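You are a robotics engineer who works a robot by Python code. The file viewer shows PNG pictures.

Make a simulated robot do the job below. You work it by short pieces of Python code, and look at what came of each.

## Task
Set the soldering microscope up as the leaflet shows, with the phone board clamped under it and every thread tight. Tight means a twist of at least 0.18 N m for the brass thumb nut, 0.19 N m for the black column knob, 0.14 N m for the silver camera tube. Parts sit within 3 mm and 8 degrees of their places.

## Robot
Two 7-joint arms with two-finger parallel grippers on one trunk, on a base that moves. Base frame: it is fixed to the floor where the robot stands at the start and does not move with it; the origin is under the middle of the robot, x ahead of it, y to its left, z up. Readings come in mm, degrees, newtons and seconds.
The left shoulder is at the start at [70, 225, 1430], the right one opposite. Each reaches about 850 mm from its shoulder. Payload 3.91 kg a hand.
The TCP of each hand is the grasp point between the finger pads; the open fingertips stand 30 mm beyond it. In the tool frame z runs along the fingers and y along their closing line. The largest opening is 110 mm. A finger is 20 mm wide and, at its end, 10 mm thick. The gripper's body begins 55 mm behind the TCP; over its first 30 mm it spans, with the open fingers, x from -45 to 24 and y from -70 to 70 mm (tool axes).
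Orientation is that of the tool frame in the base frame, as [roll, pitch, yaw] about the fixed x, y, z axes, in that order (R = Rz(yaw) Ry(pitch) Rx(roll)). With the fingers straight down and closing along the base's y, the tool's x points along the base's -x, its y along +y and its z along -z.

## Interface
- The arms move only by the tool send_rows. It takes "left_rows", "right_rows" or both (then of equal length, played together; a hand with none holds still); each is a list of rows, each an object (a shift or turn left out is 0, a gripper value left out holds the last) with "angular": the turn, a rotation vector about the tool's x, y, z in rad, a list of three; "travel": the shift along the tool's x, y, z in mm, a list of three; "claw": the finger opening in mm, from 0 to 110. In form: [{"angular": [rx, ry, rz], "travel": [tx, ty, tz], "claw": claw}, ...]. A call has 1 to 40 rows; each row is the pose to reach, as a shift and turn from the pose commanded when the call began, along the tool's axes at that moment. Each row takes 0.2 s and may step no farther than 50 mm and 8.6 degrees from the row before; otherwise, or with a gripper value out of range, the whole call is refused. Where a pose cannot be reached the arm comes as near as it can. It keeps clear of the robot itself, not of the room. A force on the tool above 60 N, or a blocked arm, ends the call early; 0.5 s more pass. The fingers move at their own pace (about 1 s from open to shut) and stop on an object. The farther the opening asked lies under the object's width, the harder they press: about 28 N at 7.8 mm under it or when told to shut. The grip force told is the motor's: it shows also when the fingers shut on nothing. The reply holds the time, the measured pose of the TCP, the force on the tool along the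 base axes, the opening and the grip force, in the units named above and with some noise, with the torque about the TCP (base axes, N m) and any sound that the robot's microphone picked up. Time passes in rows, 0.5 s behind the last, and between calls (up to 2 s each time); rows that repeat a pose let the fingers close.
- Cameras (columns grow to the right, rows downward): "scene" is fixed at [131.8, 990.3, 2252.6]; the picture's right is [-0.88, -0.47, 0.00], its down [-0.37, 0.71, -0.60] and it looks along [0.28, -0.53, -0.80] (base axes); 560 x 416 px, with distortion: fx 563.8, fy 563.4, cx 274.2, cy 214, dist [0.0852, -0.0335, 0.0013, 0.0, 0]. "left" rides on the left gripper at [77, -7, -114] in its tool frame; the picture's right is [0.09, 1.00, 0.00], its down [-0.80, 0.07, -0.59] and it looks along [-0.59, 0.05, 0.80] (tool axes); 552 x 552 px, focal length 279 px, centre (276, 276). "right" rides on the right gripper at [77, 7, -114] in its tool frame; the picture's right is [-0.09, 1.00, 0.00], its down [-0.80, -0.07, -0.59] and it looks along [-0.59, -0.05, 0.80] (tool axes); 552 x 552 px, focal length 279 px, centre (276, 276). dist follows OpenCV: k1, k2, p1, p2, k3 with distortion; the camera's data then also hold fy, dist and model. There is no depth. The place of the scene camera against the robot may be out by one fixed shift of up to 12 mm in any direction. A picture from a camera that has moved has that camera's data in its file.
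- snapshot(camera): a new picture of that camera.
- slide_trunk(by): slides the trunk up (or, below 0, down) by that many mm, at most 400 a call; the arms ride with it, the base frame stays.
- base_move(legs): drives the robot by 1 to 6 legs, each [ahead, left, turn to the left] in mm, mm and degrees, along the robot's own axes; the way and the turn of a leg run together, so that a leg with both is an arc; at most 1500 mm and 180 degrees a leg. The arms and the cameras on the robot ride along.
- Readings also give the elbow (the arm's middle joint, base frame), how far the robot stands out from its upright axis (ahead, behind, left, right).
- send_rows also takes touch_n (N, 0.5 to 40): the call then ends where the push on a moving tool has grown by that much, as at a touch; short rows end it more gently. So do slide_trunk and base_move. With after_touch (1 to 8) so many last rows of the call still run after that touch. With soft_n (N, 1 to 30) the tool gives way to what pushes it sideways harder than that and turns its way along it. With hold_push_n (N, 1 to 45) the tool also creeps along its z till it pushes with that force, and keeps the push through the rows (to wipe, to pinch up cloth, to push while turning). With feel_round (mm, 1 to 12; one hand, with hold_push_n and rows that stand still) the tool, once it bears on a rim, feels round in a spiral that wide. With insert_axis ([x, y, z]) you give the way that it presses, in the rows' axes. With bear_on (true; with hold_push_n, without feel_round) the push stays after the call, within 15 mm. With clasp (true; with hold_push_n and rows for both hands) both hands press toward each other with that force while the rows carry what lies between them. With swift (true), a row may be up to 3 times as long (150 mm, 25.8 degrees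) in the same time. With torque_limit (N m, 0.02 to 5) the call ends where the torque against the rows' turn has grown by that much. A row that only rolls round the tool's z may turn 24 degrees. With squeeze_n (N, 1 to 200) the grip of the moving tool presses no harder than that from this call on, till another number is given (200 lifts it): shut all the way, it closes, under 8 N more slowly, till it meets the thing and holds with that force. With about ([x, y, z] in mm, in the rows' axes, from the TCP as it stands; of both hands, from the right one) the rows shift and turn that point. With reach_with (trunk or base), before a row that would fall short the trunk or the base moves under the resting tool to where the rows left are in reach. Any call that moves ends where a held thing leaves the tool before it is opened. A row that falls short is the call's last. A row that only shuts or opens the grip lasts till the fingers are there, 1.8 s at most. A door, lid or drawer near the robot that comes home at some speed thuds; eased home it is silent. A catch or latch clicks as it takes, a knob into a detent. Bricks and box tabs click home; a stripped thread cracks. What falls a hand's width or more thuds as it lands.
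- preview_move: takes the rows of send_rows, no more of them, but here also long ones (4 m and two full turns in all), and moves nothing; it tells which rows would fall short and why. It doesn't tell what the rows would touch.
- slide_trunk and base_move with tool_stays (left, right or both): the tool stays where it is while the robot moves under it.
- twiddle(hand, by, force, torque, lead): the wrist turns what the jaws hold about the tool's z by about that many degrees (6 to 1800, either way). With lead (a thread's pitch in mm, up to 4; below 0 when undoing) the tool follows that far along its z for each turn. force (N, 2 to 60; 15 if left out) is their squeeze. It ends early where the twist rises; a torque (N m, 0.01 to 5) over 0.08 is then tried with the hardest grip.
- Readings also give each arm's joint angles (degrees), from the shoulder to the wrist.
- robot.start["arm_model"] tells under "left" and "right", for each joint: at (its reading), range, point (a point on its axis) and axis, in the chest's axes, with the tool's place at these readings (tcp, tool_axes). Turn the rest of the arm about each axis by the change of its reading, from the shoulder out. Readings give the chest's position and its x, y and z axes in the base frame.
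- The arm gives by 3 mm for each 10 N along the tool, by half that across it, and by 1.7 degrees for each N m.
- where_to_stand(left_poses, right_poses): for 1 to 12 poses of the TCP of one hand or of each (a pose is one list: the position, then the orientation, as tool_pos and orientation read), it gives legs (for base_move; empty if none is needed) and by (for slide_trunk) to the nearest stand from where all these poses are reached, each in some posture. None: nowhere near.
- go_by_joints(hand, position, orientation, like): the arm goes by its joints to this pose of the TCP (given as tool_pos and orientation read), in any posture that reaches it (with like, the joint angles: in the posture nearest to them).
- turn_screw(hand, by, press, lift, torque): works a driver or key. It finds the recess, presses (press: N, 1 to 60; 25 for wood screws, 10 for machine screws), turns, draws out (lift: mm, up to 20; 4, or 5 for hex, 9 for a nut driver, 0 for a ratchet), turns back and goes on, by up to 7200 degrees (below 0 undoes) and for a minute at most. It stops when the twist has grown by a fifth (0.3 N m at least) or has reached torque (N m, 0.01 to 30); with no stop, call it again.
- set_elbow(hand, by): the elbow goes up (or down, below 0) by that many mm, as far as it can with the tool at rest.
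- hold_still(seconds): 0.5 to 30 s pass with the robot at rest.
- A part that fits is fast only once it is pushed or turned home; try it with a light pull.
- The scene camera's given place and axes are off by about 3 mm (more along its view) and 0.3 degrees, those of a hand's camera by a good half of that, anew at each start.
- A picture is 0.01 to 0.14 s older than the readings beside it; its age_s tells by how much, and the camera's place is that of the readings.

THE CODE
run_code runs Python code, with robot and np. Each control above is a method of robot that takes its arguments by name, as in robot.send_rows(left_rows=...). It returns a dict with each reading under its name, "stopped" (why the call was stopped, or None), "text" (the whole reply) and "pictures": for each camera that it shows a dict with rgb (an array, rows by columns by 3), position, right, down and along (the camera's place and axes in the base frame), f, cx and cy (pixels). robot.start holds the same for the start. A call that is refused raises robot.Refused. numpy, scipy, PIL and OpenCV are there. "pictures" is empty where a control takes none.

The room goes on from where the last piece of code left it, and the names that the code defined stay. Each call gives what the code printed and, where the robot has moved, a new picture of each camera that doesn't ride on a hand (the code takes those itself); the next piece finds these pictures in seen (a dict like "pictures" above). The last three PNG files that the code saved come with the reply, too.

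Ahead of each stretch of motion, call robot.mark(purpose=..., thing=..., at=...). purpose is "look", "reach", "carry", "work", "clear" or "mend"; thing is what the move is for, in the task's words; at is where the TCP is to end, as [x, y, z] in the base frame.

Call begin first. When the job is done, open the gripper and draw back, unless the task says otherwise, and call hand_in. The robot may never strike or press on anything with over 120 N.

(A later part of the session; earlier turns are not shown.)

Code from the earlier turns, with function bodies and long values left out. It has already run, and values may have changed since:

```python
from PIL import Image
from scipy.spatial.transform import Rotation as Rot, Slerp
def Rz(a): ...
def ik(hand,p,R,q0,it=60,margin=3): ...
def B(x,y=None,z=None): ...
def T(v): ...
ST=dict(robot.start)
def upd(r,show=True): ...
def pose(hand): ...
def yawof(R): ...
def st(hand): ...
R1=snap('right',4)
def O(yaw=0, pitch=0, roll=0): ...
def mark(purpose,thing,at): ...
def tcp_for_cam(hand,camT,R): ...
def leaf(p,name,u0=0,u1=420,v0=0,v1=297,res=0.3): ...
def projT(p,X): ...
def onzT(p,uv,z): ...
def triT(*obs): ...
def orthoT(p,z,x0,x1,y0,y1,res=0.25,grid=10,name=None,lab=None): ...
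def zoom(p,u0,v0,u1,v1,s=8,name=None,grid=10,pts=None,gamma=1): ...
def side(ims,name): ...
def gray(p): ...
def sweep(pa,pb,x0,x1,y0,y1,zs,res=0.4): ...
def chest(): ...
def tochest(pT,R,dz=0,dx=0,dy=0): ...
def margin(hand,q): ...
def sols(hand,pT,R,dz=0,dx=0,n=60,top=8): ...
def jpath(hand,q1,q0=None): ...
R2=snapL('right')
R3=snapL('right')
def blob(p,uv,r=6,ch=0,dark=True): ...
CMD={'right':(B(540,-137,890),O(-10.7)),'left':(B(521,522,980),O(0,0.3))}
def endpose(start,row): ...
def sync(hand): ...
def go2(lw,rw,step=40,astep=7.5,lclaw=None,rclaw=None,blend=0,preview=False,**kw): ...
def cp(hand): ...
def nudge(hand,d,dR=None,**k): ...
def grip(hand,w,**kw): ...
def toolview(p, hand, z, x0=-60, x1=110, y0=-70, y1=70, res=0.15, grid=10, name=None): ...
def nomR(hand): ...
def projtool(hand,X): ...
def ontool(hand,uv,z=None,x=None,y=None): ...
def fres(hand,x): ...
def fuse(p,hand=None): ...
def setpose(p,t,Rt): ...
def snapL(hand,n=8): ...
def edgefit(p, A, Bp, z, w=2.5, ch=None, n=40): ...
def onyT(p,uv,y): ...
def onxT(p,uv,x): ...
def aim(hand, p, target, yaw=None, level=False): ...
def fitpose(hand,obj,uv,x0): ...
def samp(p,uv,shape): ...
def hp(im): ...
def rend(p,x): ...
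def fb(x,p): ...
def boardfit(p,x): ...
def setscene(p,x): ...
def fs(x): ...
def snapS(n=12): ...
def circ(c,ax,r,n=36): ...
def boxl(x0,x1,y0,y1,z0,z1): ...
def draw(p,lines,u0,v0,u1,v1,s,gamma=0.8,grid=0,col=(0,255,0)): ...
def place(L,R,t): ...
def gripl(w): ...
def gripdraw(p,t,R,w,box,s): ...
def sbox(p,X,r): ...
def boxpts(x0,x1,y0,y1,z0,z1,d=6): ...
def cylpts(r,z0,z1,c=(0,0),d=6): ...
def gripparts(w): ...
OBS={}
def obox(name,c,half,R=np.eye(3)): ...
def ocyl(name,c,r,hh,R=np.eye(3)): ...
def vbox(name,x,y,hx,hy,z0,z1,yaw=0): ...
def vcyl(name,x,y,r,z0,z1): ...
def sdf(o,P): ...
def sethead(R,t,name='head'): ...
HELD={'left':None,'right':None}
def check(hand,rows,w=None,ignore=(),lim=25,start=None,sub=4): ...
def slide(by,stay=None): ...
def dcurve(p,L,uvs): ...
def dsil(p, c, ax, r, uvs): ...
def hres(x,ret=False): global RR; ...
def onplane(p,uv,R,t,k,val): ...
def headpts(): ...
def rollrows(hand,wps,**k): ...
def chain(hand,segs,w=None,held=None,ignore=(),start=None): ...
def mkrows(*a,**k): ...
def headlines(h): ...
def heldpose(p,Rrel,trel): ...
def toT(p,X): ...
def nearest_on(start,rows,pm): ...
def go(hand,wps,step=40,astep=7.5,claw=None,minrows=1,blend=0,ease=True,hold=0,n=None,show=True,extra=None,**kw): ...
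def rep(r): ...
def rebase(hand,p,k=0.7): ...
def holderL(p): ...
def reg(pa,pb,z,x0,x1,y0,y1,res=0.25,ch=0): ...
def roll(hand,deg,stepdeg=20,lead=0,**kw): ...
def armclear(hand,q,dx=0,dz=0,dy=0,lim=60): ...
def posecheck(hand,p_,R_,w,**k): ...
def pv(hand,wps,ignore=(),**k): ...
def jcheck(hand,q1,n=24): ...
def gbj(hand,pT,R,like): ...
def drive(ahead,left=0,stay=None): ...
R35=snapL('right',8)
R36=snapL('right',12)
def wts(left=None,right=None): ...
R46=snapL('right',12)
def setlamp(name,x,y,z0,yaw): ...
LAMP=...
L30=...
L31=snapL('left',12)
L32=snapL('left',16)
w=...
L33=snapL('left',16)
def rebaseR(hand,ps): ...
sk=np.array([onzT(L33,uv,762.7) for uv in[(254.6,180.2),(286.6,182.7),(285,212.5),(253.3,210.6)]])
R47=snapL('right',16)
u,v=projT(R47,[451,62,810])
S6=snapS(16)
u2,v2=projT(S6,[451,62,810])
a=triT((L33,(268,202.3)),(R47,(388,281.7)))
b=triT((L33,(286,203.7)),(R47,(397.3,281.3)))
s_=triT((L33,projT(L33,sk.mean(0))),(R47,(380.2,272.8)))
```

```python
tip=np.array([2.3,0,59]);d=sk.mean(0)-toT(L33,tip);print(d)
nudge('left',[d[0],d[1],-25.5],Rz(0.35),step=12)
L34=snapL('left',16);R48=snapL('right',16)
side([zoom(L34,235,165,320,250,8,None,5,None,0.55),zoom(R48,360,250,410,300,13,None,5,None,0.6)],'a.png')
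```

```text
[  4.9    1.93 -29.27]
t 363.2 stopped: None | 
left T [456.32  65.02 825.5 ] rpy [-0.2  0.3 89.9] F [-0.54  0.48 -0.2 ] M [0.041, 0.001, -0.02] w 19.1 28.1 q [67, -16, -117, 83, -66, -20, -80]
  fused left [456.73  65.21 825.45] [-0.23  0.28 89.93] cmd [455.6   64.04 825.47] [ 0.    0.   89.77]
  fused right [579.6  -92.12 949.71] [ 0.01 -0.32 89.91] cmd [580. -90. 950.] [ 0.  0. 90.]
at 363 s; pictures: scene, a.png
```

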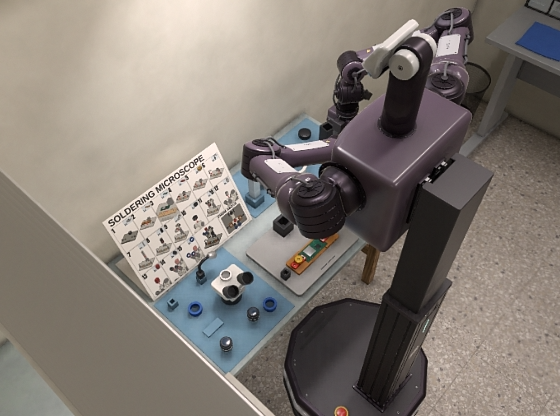

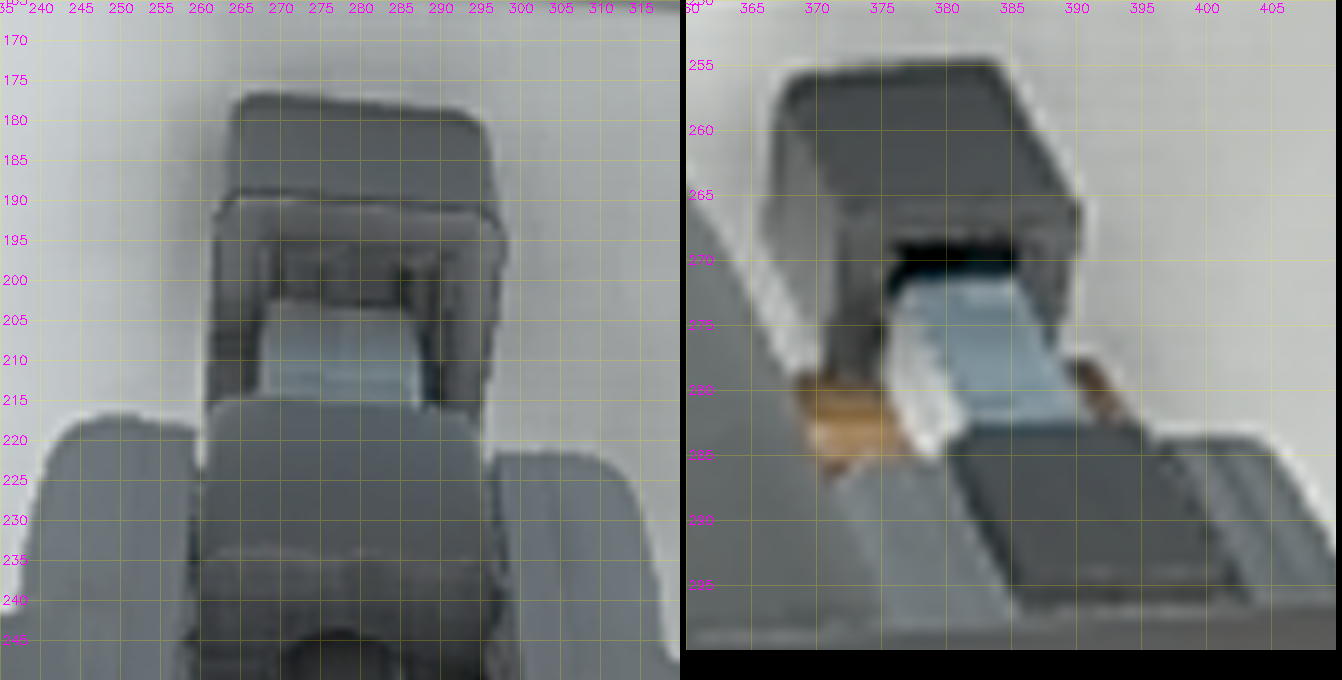

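```python
a=onzT(L34,(262.2,188.7),762.7);b=onzT(L34,(298.7,191.8),762.7);cen=(a+b)/2+[0,11.8,0];d=cen-toT(L34,tip);print(a,b,d)
c=cp('left')+[d[0],d[1],0]
r=go('left',[(c+[0,0,-1.5],None),([c[0],c[1],790],None)],step=3,ease=False,touch_n=10)
L35=snapL('left',12);R49=snapL('right',12)
side([zoom(L35,235,165,320,250,8,None,5,None,0.55),zoom(R49,360,250,410,300,13,None,5,None,0.6)],'a.png')
```

```text
[467.47  49.96 762.7 ] [443.88  49.92 762.7 ] [-1.28 -0.89 -3.76]
t 366.4 stopped: stopped in row 13 (left hand): the force on the tool changed by as much as was asked; the commanded pose now lies on the row's line, as far along as the tool got | 
left T [455.49  64.28 795.4 ] rpy [-0.1  0.2 89.8] F [ 0.61  0.06 -0.3 ] M [0.007, 0.012, 0.01] w 19.1 28.4 q [60, -15, -116, 77, -66, -25, -87]
  fused left [455.44  63.75 795.68] [-0.15  0.16 89.82] cmd [454.32  63.16 795.4 ] [ 0.    0.   89.77]
  fused right [579.49 -92.03 949.71] [ 0.02 -0.32 89.97] cmd [580. -90. 950.] [ 0.  0. 90.]
at 366 s; pictures: scene, a.png
```

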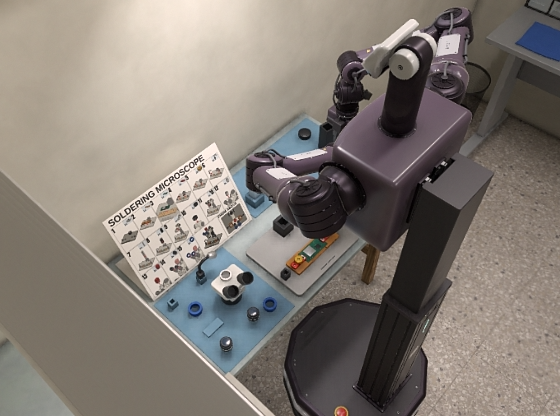

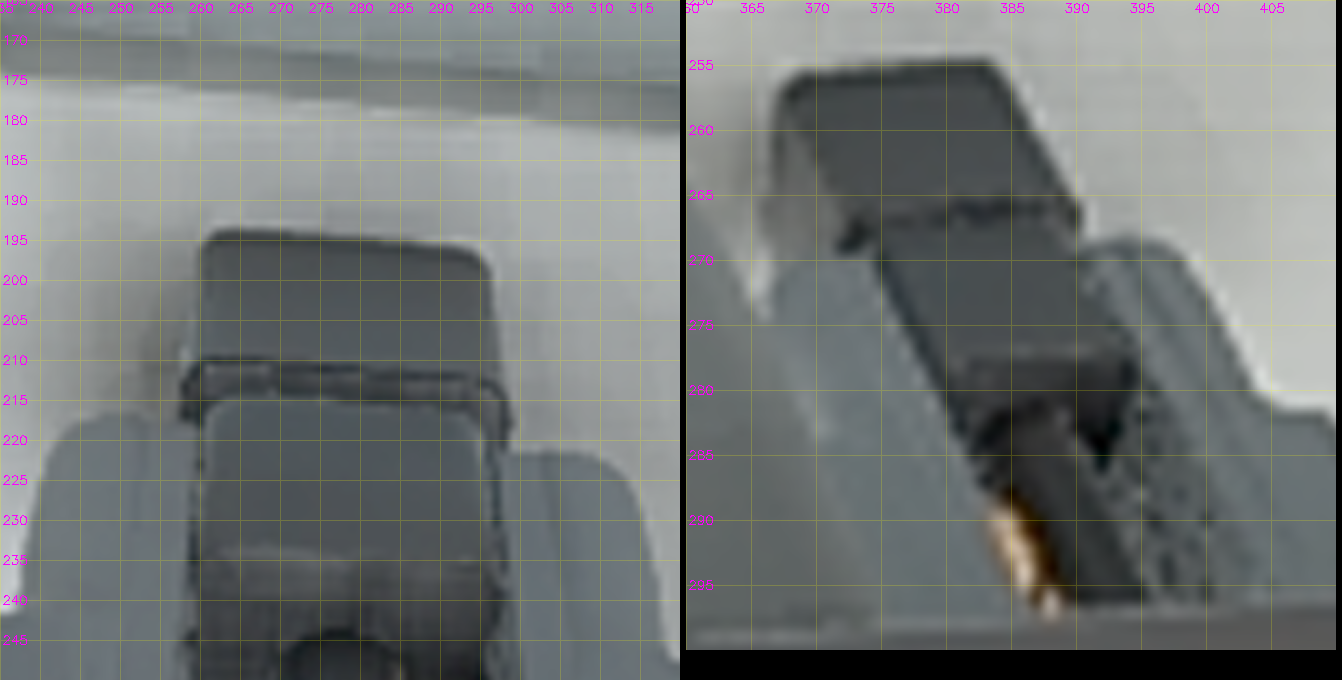

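```python
mark('clear','lamp',[455.5,63.5,885])
grip('left',44);HELD['left']=None
setlamp('lampR',455.6,61.7,784.5,180);rebase('left',L35,0.7)
w=[(cp('left')+[0,0,95],None),([560,330,930],O(-180)),([645.6,493,900],O(-89.5)),([645.6,493,850],None),([645.6,493.5,797],None)]
setlamp('lampA',645.6,494.3,772,0)
if pv('left',w,blend=25,astep=8.2)>2:
    mark('reach','lamp',[645.6,494.3,783])
    go('left',w,blend=25,astep=8.2)
    L36=snapL('left',16)
    zoom(L36,220,170,340,310,7,'a.png',5,None,0.6);
```

```text
t 367.2 stopped: None | 
left T [454.89  63.81 796.  ] rpy [ 0.   0.1 89.8] F [ 0.13 -0.48  0.1 ] M [-0.029, -0.008, -0.02] w 44.1 0.1 q [60, -15, -116, 77, -66, -25, -87]
28 rows: every row is in reach
clear: left [(11.5, 'fingers', 'lampR', 'row 1/28'), (12.0, 'fingers', 'lampA', 'row 28/28'), (12.3, 'fingers', 'lampsock', 'row 1/28'), (17.1, 'body', 'lampR', 'row 1/28'), (22.3, 'fingers', 'stands', 'row 28/28')]
t 373.3 stopped: None | 
left T [646.2 494.8 797.2] rpy [ -0.1   0.  -89.8] F [-0.17  0.26  0.  ] M [-0.005, -0.022, -0.01] w 44.1 0.1 q [67, 52, -108, 86, -52, -12, 33]
  fused left [646.31 494.63 797.41] [ -0.12  -0.03 -89.72] cmd [645.6 493.5 797. ] [  0.    0.  -89.5]
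at 373 s; pictures: scene, a.png
```

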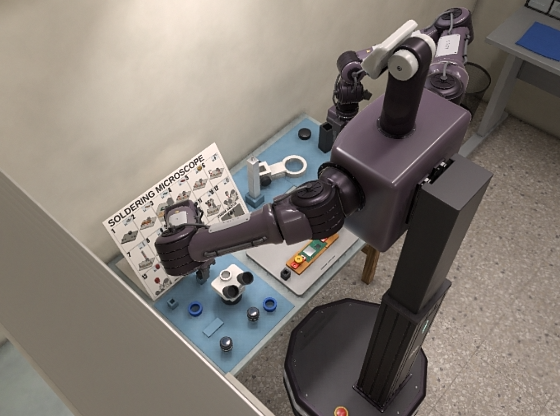

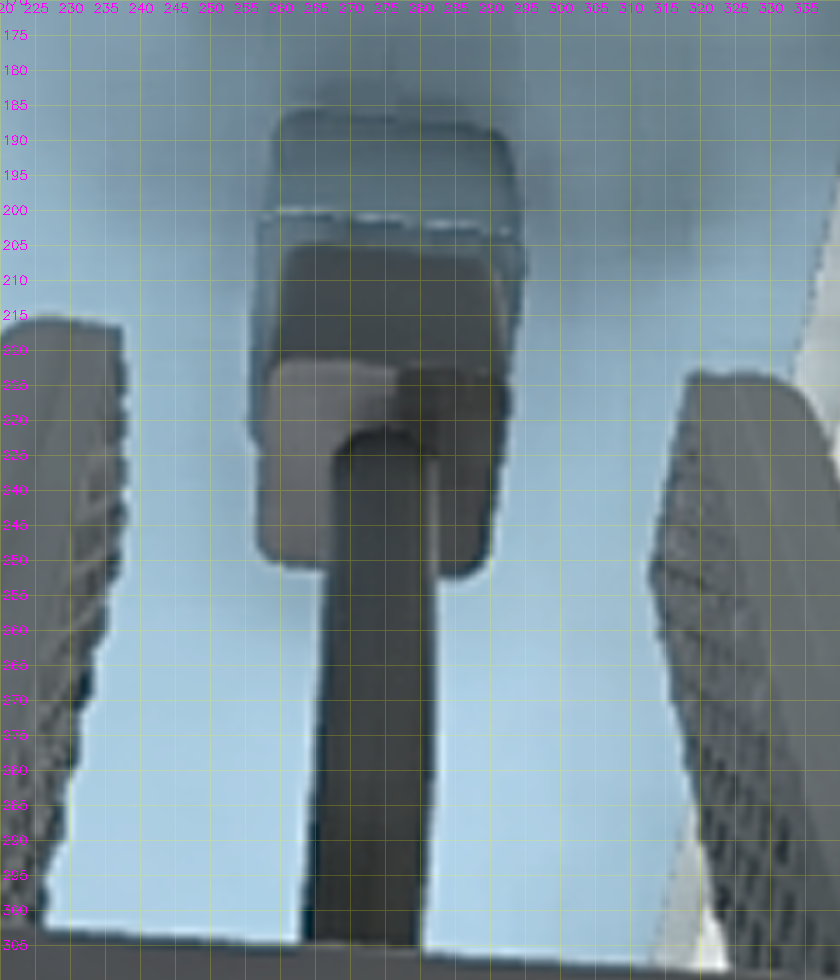

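```python
uvs=[(258.7,220.7),(293.3,223),(289.5,253),(256.5,250.2)]
cA2=np.array([onzT(L36,uv,769.3) for uv in uvs]);print(cA2,cA2.mean(0))
g=cA2.mean(0);g[2]=782.6
go('left',[(aim('left',L36,g),None)],step=8,claw=34)
grip('left',0)
L37=snapL('left',8);rebase('left',L37,0.7)
OBS.pop('lampA');HELD['left']=LAMP
c=cp('left')
w=[(c+[0,0,45],None),(c+[-5,-10,160],None),([470,325,935],O(-90)),([456.6,315.4,880],None),([456.6,315.4,838],None)]
if pv('left',w,blend=22,step=36,ignore=('stands','table'))>5:
    mark('carry','lamp',[456.6,315.4,795])
    go('left',[(c+[0,0,36],None)],step=14)
    go('left',w[1:],blend=22,step=40)
    L38=snapL('left',16)
    side([zoom(L37,235,165,320,270,7,None,5,None,0.55),zoom(L38,235,165,320,270,8,None,5,None,0.55)],'a.png')
```

```text
[[635.47 503.55 769.3 ]
 [654.73 503.96 769.3 ]
 [654.99 484.33 769.3 ]
 [635.22 484.43 769.3 ]] [645.1  494.07 769.3 ]
t 374.4 stopped: None | 
left T [643.91 495.22 784.4 ] rpy [ -0.3   0.1 -89.2] F [-0.58 -0.15 -0.2 ] M [-0.003, 0.051, 0.0] w 34.2 0.0 q [65, 51, -108, 84, -51, -12, 32]
t 375.1 stopped: None | 
left T [643.58 494.93 784.3 ] rpy [  0.1  -0.3 -89.3] F [ 0.57 -0.99  0.  ] M [-0.005, 0.019, 0.01] w 19.4 28.0 q [65, 51, -108, 84, -50, -11, 32]
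  fused left [644.18 494.08 784.22] [  0.1   -0.32 -89.28] cmd [644.39 492.94 782.19] [  0.    0.  -89.5]
15 rows: every row is in reach
clear: left [(18.5, 'held', 'lampsock', 'row 15/15'), (22.4, 'body', 'head', 'row 1/15')]
t 376.8 stopped: None | 
left T [644.59 493.44 819.4 ] rpy [  0.1  -0.3 -89.3] F [ 0.22 -0.05 -1.6 ] M [-0.024, 0.014, 0.02] w 19.3 28.0 q [68, 55, -106, 90, -55, -12, 34]
t 380.4 stopped: None | 
left T [455.77 317.57 836.5 ] rpy [ -0.1   0.  -89.7] F [0.02 0.32 0.  ] M [0.009, 0.044, -0.01] w 19.3 28.0 q [67, 37, -118, 120, -60, -37, 78]
  fused left [456.97 316.83 836.87] [ -0.06   0.05 -89.75] cmd [456.6 315.4 838. ] [  0.   0. -90.]
at 380 s; pictures: scene, a.png
```

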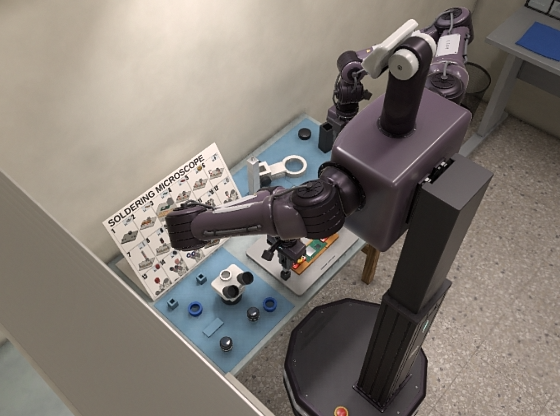

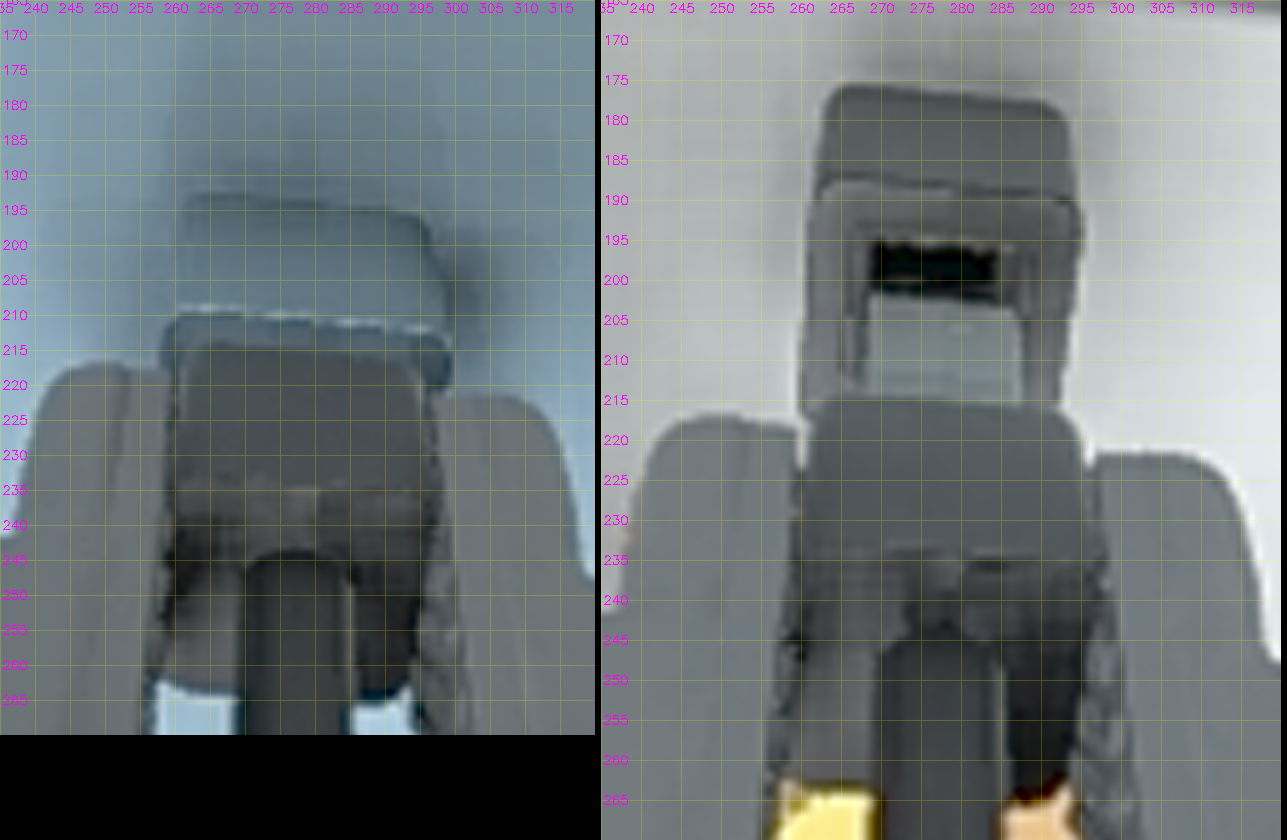

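```python
import inspect
print(st('left') if 'st' in globals() and callable(st) else None)
cen=(onzT(L38,(261.7,186.7),762.7)+onzT(L38,(295.3,189.7),762.7))/2+np.array([0,-11.8,0])
print(cen)
print(toT(L38,np.array([2.4,0,60])))
print(CMD['left'])
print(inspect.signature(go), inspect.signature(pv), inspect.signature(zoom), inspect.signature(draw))
```

```text
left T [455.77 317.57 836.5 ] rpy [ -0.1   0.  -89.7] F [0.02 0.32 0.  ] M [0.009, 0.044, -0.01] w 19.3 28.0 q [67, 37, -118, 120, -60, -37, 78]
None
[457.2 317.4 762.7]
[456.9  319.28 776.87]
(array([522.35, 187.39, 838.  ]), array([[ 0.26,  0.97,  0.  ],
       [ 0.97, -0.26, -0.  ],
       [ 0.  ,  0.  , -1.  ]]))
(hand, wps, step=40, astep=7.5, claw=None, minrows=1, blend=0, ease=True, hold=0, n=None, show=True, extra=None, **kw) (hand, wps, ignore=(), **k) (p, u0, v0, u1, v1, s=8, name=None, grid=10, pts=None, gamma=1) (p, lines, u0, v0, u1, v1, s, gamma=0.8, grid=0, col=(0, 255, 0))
at 380 s; pictures: none, as the robot has not moved
```

```python
L39=snapL('left',4)
zoom(L39,240,140,320,230,10,'a.png',grid=10,gamma=0.7)
```

```text
  fused left [456.97 316.83 836.87] [ -0.06   0.05 -89.75] cmd [456.6 315.4 838. ] [  0.   0. -90.]
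at 380 s; pictures: a.png
```

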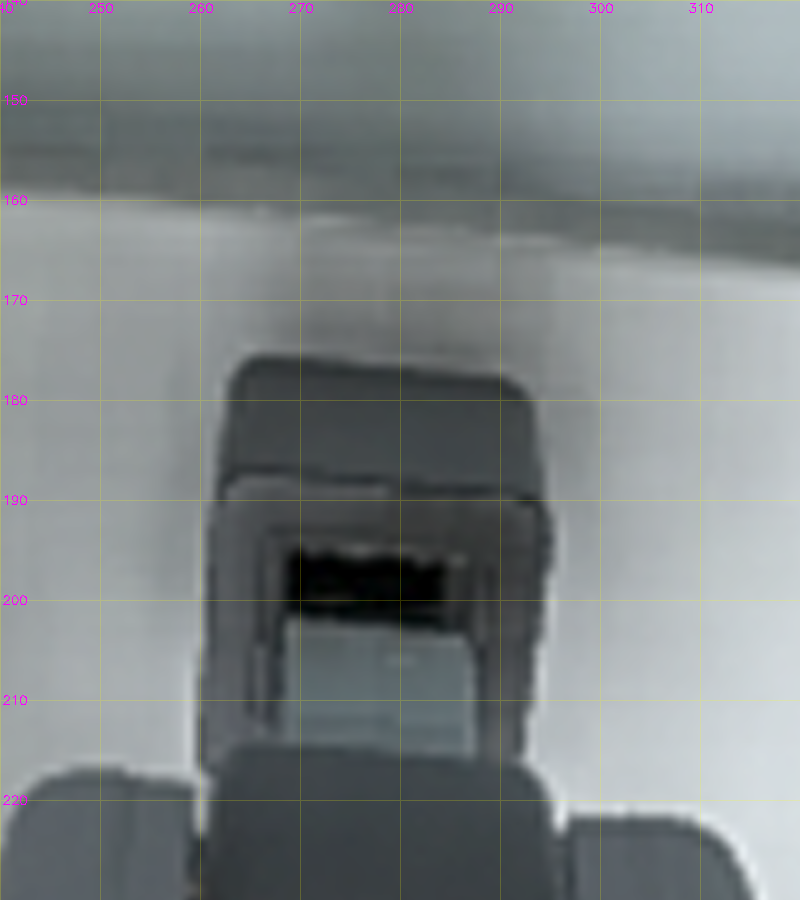

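```python
a=ontool('left',(268.3,201.3),z=60);b=ontool('left',(286.3,203),z=60);print(a,b,np.linalg.norm(a-b))
w=np.linalg.norm(a-b);tip=(a+b)/2-np.array([w/2,0,0]);print(tip,toT(L39,tip))
d=cen-toT(L39,tip);print(d)
mark('carry','left lamp',[457,316,796])
p=cp('left')+np.array([d[0],d[1],0])
r=go('left',[(np.array([p[0],p[1],826.5]),None)],step=6)
L40=snapL('left',4)
print(toT(L40,tip))
zoom(L40,240,140,320,230,10,'a.png',grid=10,gamma=0.7)
```

```text
[ 8.04 -6.04 60.  ] [ 7.91  5.72 60.  ] 11.759925459922643
[ 2.1  -0.16 60.  ] [456.74 318.97 776.87]
[  0.45  -1.57 -14.17]
t 381.5 stopped: None | 
left T [457.11 313.69 826.8 ] rpy [ -0.2   0.  -89.7] F [-1.28 -0.65 -0.6 ] M [0.041, 0.001, -0.02] w 19.3 27.8 q [66, 36, -118, 118, -59, -37, 77]
  fused left [457.44 313.64 826.51] [ -0.11  -0.02 -89.76] cmd [457.05 313.83 826.5 ] [  0.   0. -90.]
[457.17 315.71 766.51]
at 381 s; pictures: scene, a.png
```

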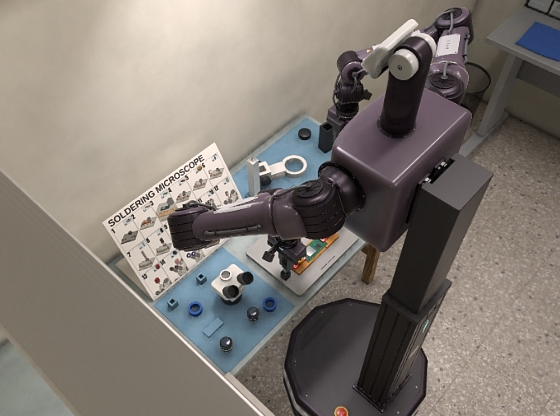

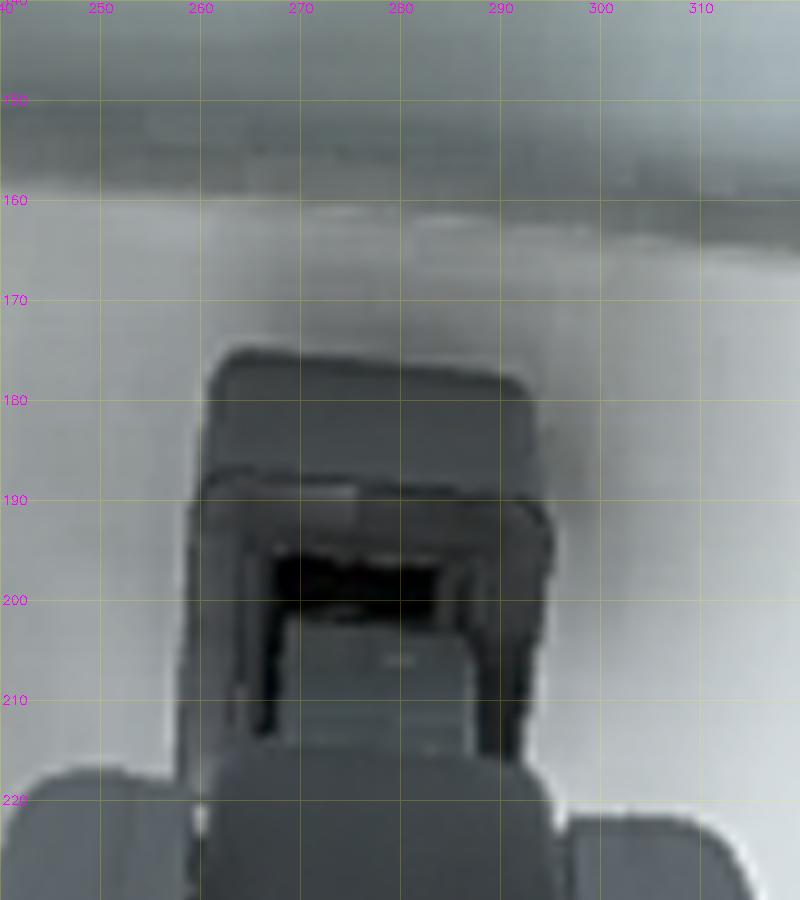

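```python
cen=(onzT(L40,(259.6,186.3),762.7)+onzT(L40,(295.6,189.8),762.7))/2+np.array([0,-11.8,0]);d=cen-toT(L40,tip);print(cen,d)
p=cp('left')+np.array([d[0],d[1]+0.3,0])
r=go('left',[(np.array([p[0],p[1],824.5]),None),(np.array([p[0],p[1],790]),None)],step=3,ease=False,touch_n=10)
print(r['text'][:600])
L41=snapL('left',4)
zoom(L41,200,120,360,280,5,'a.png',grid=0,gamma=0.7)
```

```text
[456.63 317.71 762.7 ] [-0.54  2.   -3.81]
t 384.6 stopped: stopped in row 13 (left hand): the force on the tool changed by as much as was asked; the commanded pose now lies on the row's line, as far along as the tool got | 
left T [456.87 316.52 797.  ] rpy [ -0.2   0.  -89.7] F [ 0.41  0.01 -0.9 ] M [0.022, -0.005, -0.01] w 19.3 28.0 q [62, 35, -120, 113, -53, -38, 72]
time: 384.6
left_tool_pos: [522.9, 188.4, 797.0]
left_orientation: [-179.8, 0.0, 75.4]
left_force: [0.4, -0.1, -0.9]
left_torque: [0.02, -0.01, -0.01]
left_grip_width: 19.3
left_gripper_force: 28.0
left_joint angles: [62.4, 35.1, -119.9, 112.8, -53.3, -37.8, 71.6]
left_elbow: [640.0, 424.7, 1195.5]
right_tool_pos: [537.4, -238.1, 949.5]
right_orientation: [180.0, 0.2, -105.0]
right_force: [0.6, -0.3, -1.1]
right_torque: [-0.01, -0.01, 0.01]
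right_grip_width: 39.5
right_gripper_force: 0.0
right_joint angles: [87.5, 68.5, -109.9, 119.7, -70.6, -11.6, 49.2]
right_elbow: [319.4, -401.7, 1311.1]
le
  fused left [457.37 315.75 797.31] [ -0.13   0.04 -89.65] cmd [456.51 316.13 797.  ] [  0.   0. -90.]
at 385 s; pictures: scene, a.png
```

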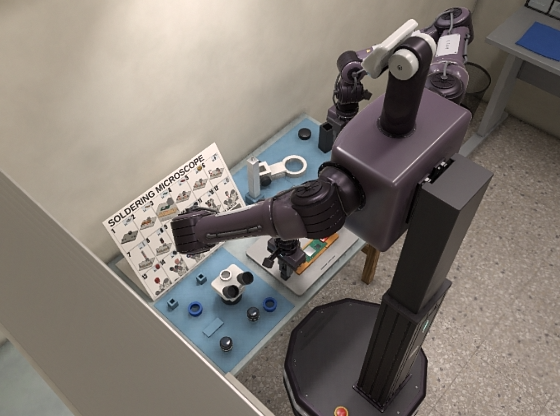

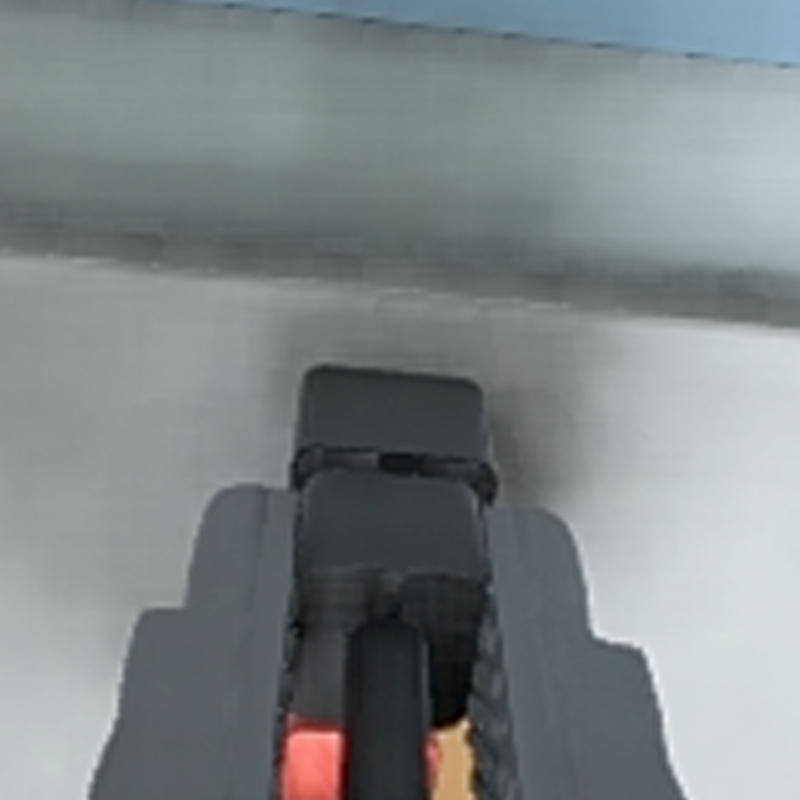

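```python
HELD['left']=None
setlamp('lampL',456.6,317.6,784.5,0)
p=cp('left')
w=[(np.array([p[0],p[1],900]),None),(np.array([600,250,1000]),None),(np.array([736.5,159.5,1000]),O(-90),50)]
print(pv('left',w,ignore=('lampL',),blend=40))
print(wts(left=[(np.array([736.5,159.5,905]),O(-90)),(np.array([736.5,159.5,1000]),O(-90)),(np.array([580,189.5,1000]),O(-90))]))
print(ST.keys())
```

```text
13 rows: every row is in reach
clear: left [(10.2, 'fingers', 'lampsock', 'row 1/13'), (25.0, 'fingers', 'column', 'row 12/13')]
10.2
legs: []; by: -100.0
None
dict_keys(['stopped', 'text', 'time', 'left_tool_pos', 'left_orientation', 'left_force', 'left_torque', 'left_grip_width', 'left_gripper_force', 'left_joint angles', 'left_elbow', 'right_tool_pos', 'right_orientation', 'right_force', 'right_torque', 'right_grip_width', 'right_gripper_force', 'right_joint angles', 'right_elbow', 'trunk travel left (down, up)', 'robot x, y, heading', 'stands out', 'chest position', 'chest axes', 'pictures', 'arm_model', 'right hand out of reach, approached as far as the arm can', "left joints allow a turn about the tool's z of", "right joints allow a turn about the tool's z of", 'stopped in row 11 (right hand)', 'left_mean force', 'right_mean force', 'stopped in row 8 (right hand)', 'stopped in row 7 (left hand)', 'stopped in row 9 (right hand)', 'stopped in row 10 (right hand)', 'fingers rolled', 'strokes', 'stopped in row 13 (left hand)'])
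at 385 s; pictures: scene
```

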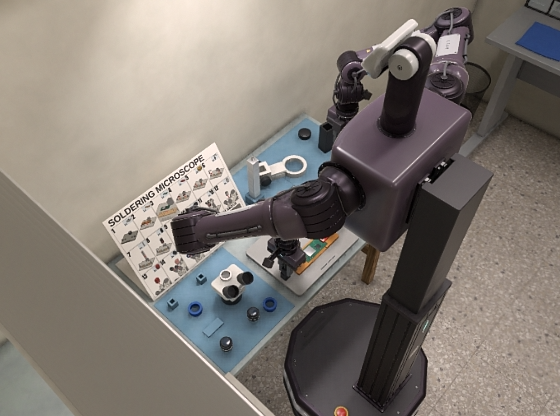

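```python
def show(ps,name,s=1.6):
    ims=[zoom(p,0,0,552,552,s,None,0,None,0.85) for p in ps]
    Image.fromarray(np.hstack(ims)).save(name)
show([R1,R2],'a.png');show([R35,R36],'b.png');show([R46,R3],'c.png')
for n in ('R1','R2','R35','R36','R46','R3'):
    p=globals()[n];print(n,T(p['position']),T(p['along']))
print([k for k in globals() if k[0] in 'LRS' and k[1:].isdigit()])
```

```text
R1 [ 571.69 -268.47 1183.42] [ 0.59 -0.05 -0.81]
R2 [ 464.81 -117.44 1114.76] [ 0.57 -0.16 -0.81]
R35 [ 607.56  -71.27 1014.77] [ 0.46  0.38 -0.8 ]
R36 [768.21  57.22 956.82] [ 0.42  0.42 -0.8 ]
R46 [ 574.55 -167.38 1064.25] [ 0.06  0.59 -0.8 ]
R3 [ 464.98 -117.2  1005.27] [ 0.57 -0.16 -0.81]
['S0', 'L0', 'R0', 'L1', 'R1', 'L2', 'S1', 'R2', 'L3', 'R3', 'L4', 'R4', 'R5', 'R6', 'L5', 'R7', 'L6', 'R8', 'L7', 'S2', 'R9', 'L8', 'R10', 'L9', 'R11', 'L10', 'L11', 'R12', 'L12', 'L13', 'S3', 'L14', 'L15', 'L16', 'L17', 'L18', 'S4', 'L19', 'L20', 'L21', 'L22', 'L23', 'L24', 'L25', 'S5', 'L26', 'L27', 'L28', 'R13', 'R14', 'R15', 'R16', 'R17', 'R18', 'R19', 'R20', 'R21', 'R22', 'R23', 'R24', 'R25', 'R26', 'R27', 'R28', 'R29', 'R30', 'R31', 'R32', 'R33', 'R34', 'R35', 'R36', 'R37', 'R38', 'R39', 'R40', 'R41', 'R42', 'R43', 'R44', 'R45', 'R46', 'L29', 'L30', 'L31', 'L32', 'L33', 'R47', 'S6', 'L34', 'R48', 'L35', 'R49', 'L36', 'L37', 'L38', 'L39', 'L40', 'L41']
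at 385 s; pictures: a.png, b.png, c.png
```

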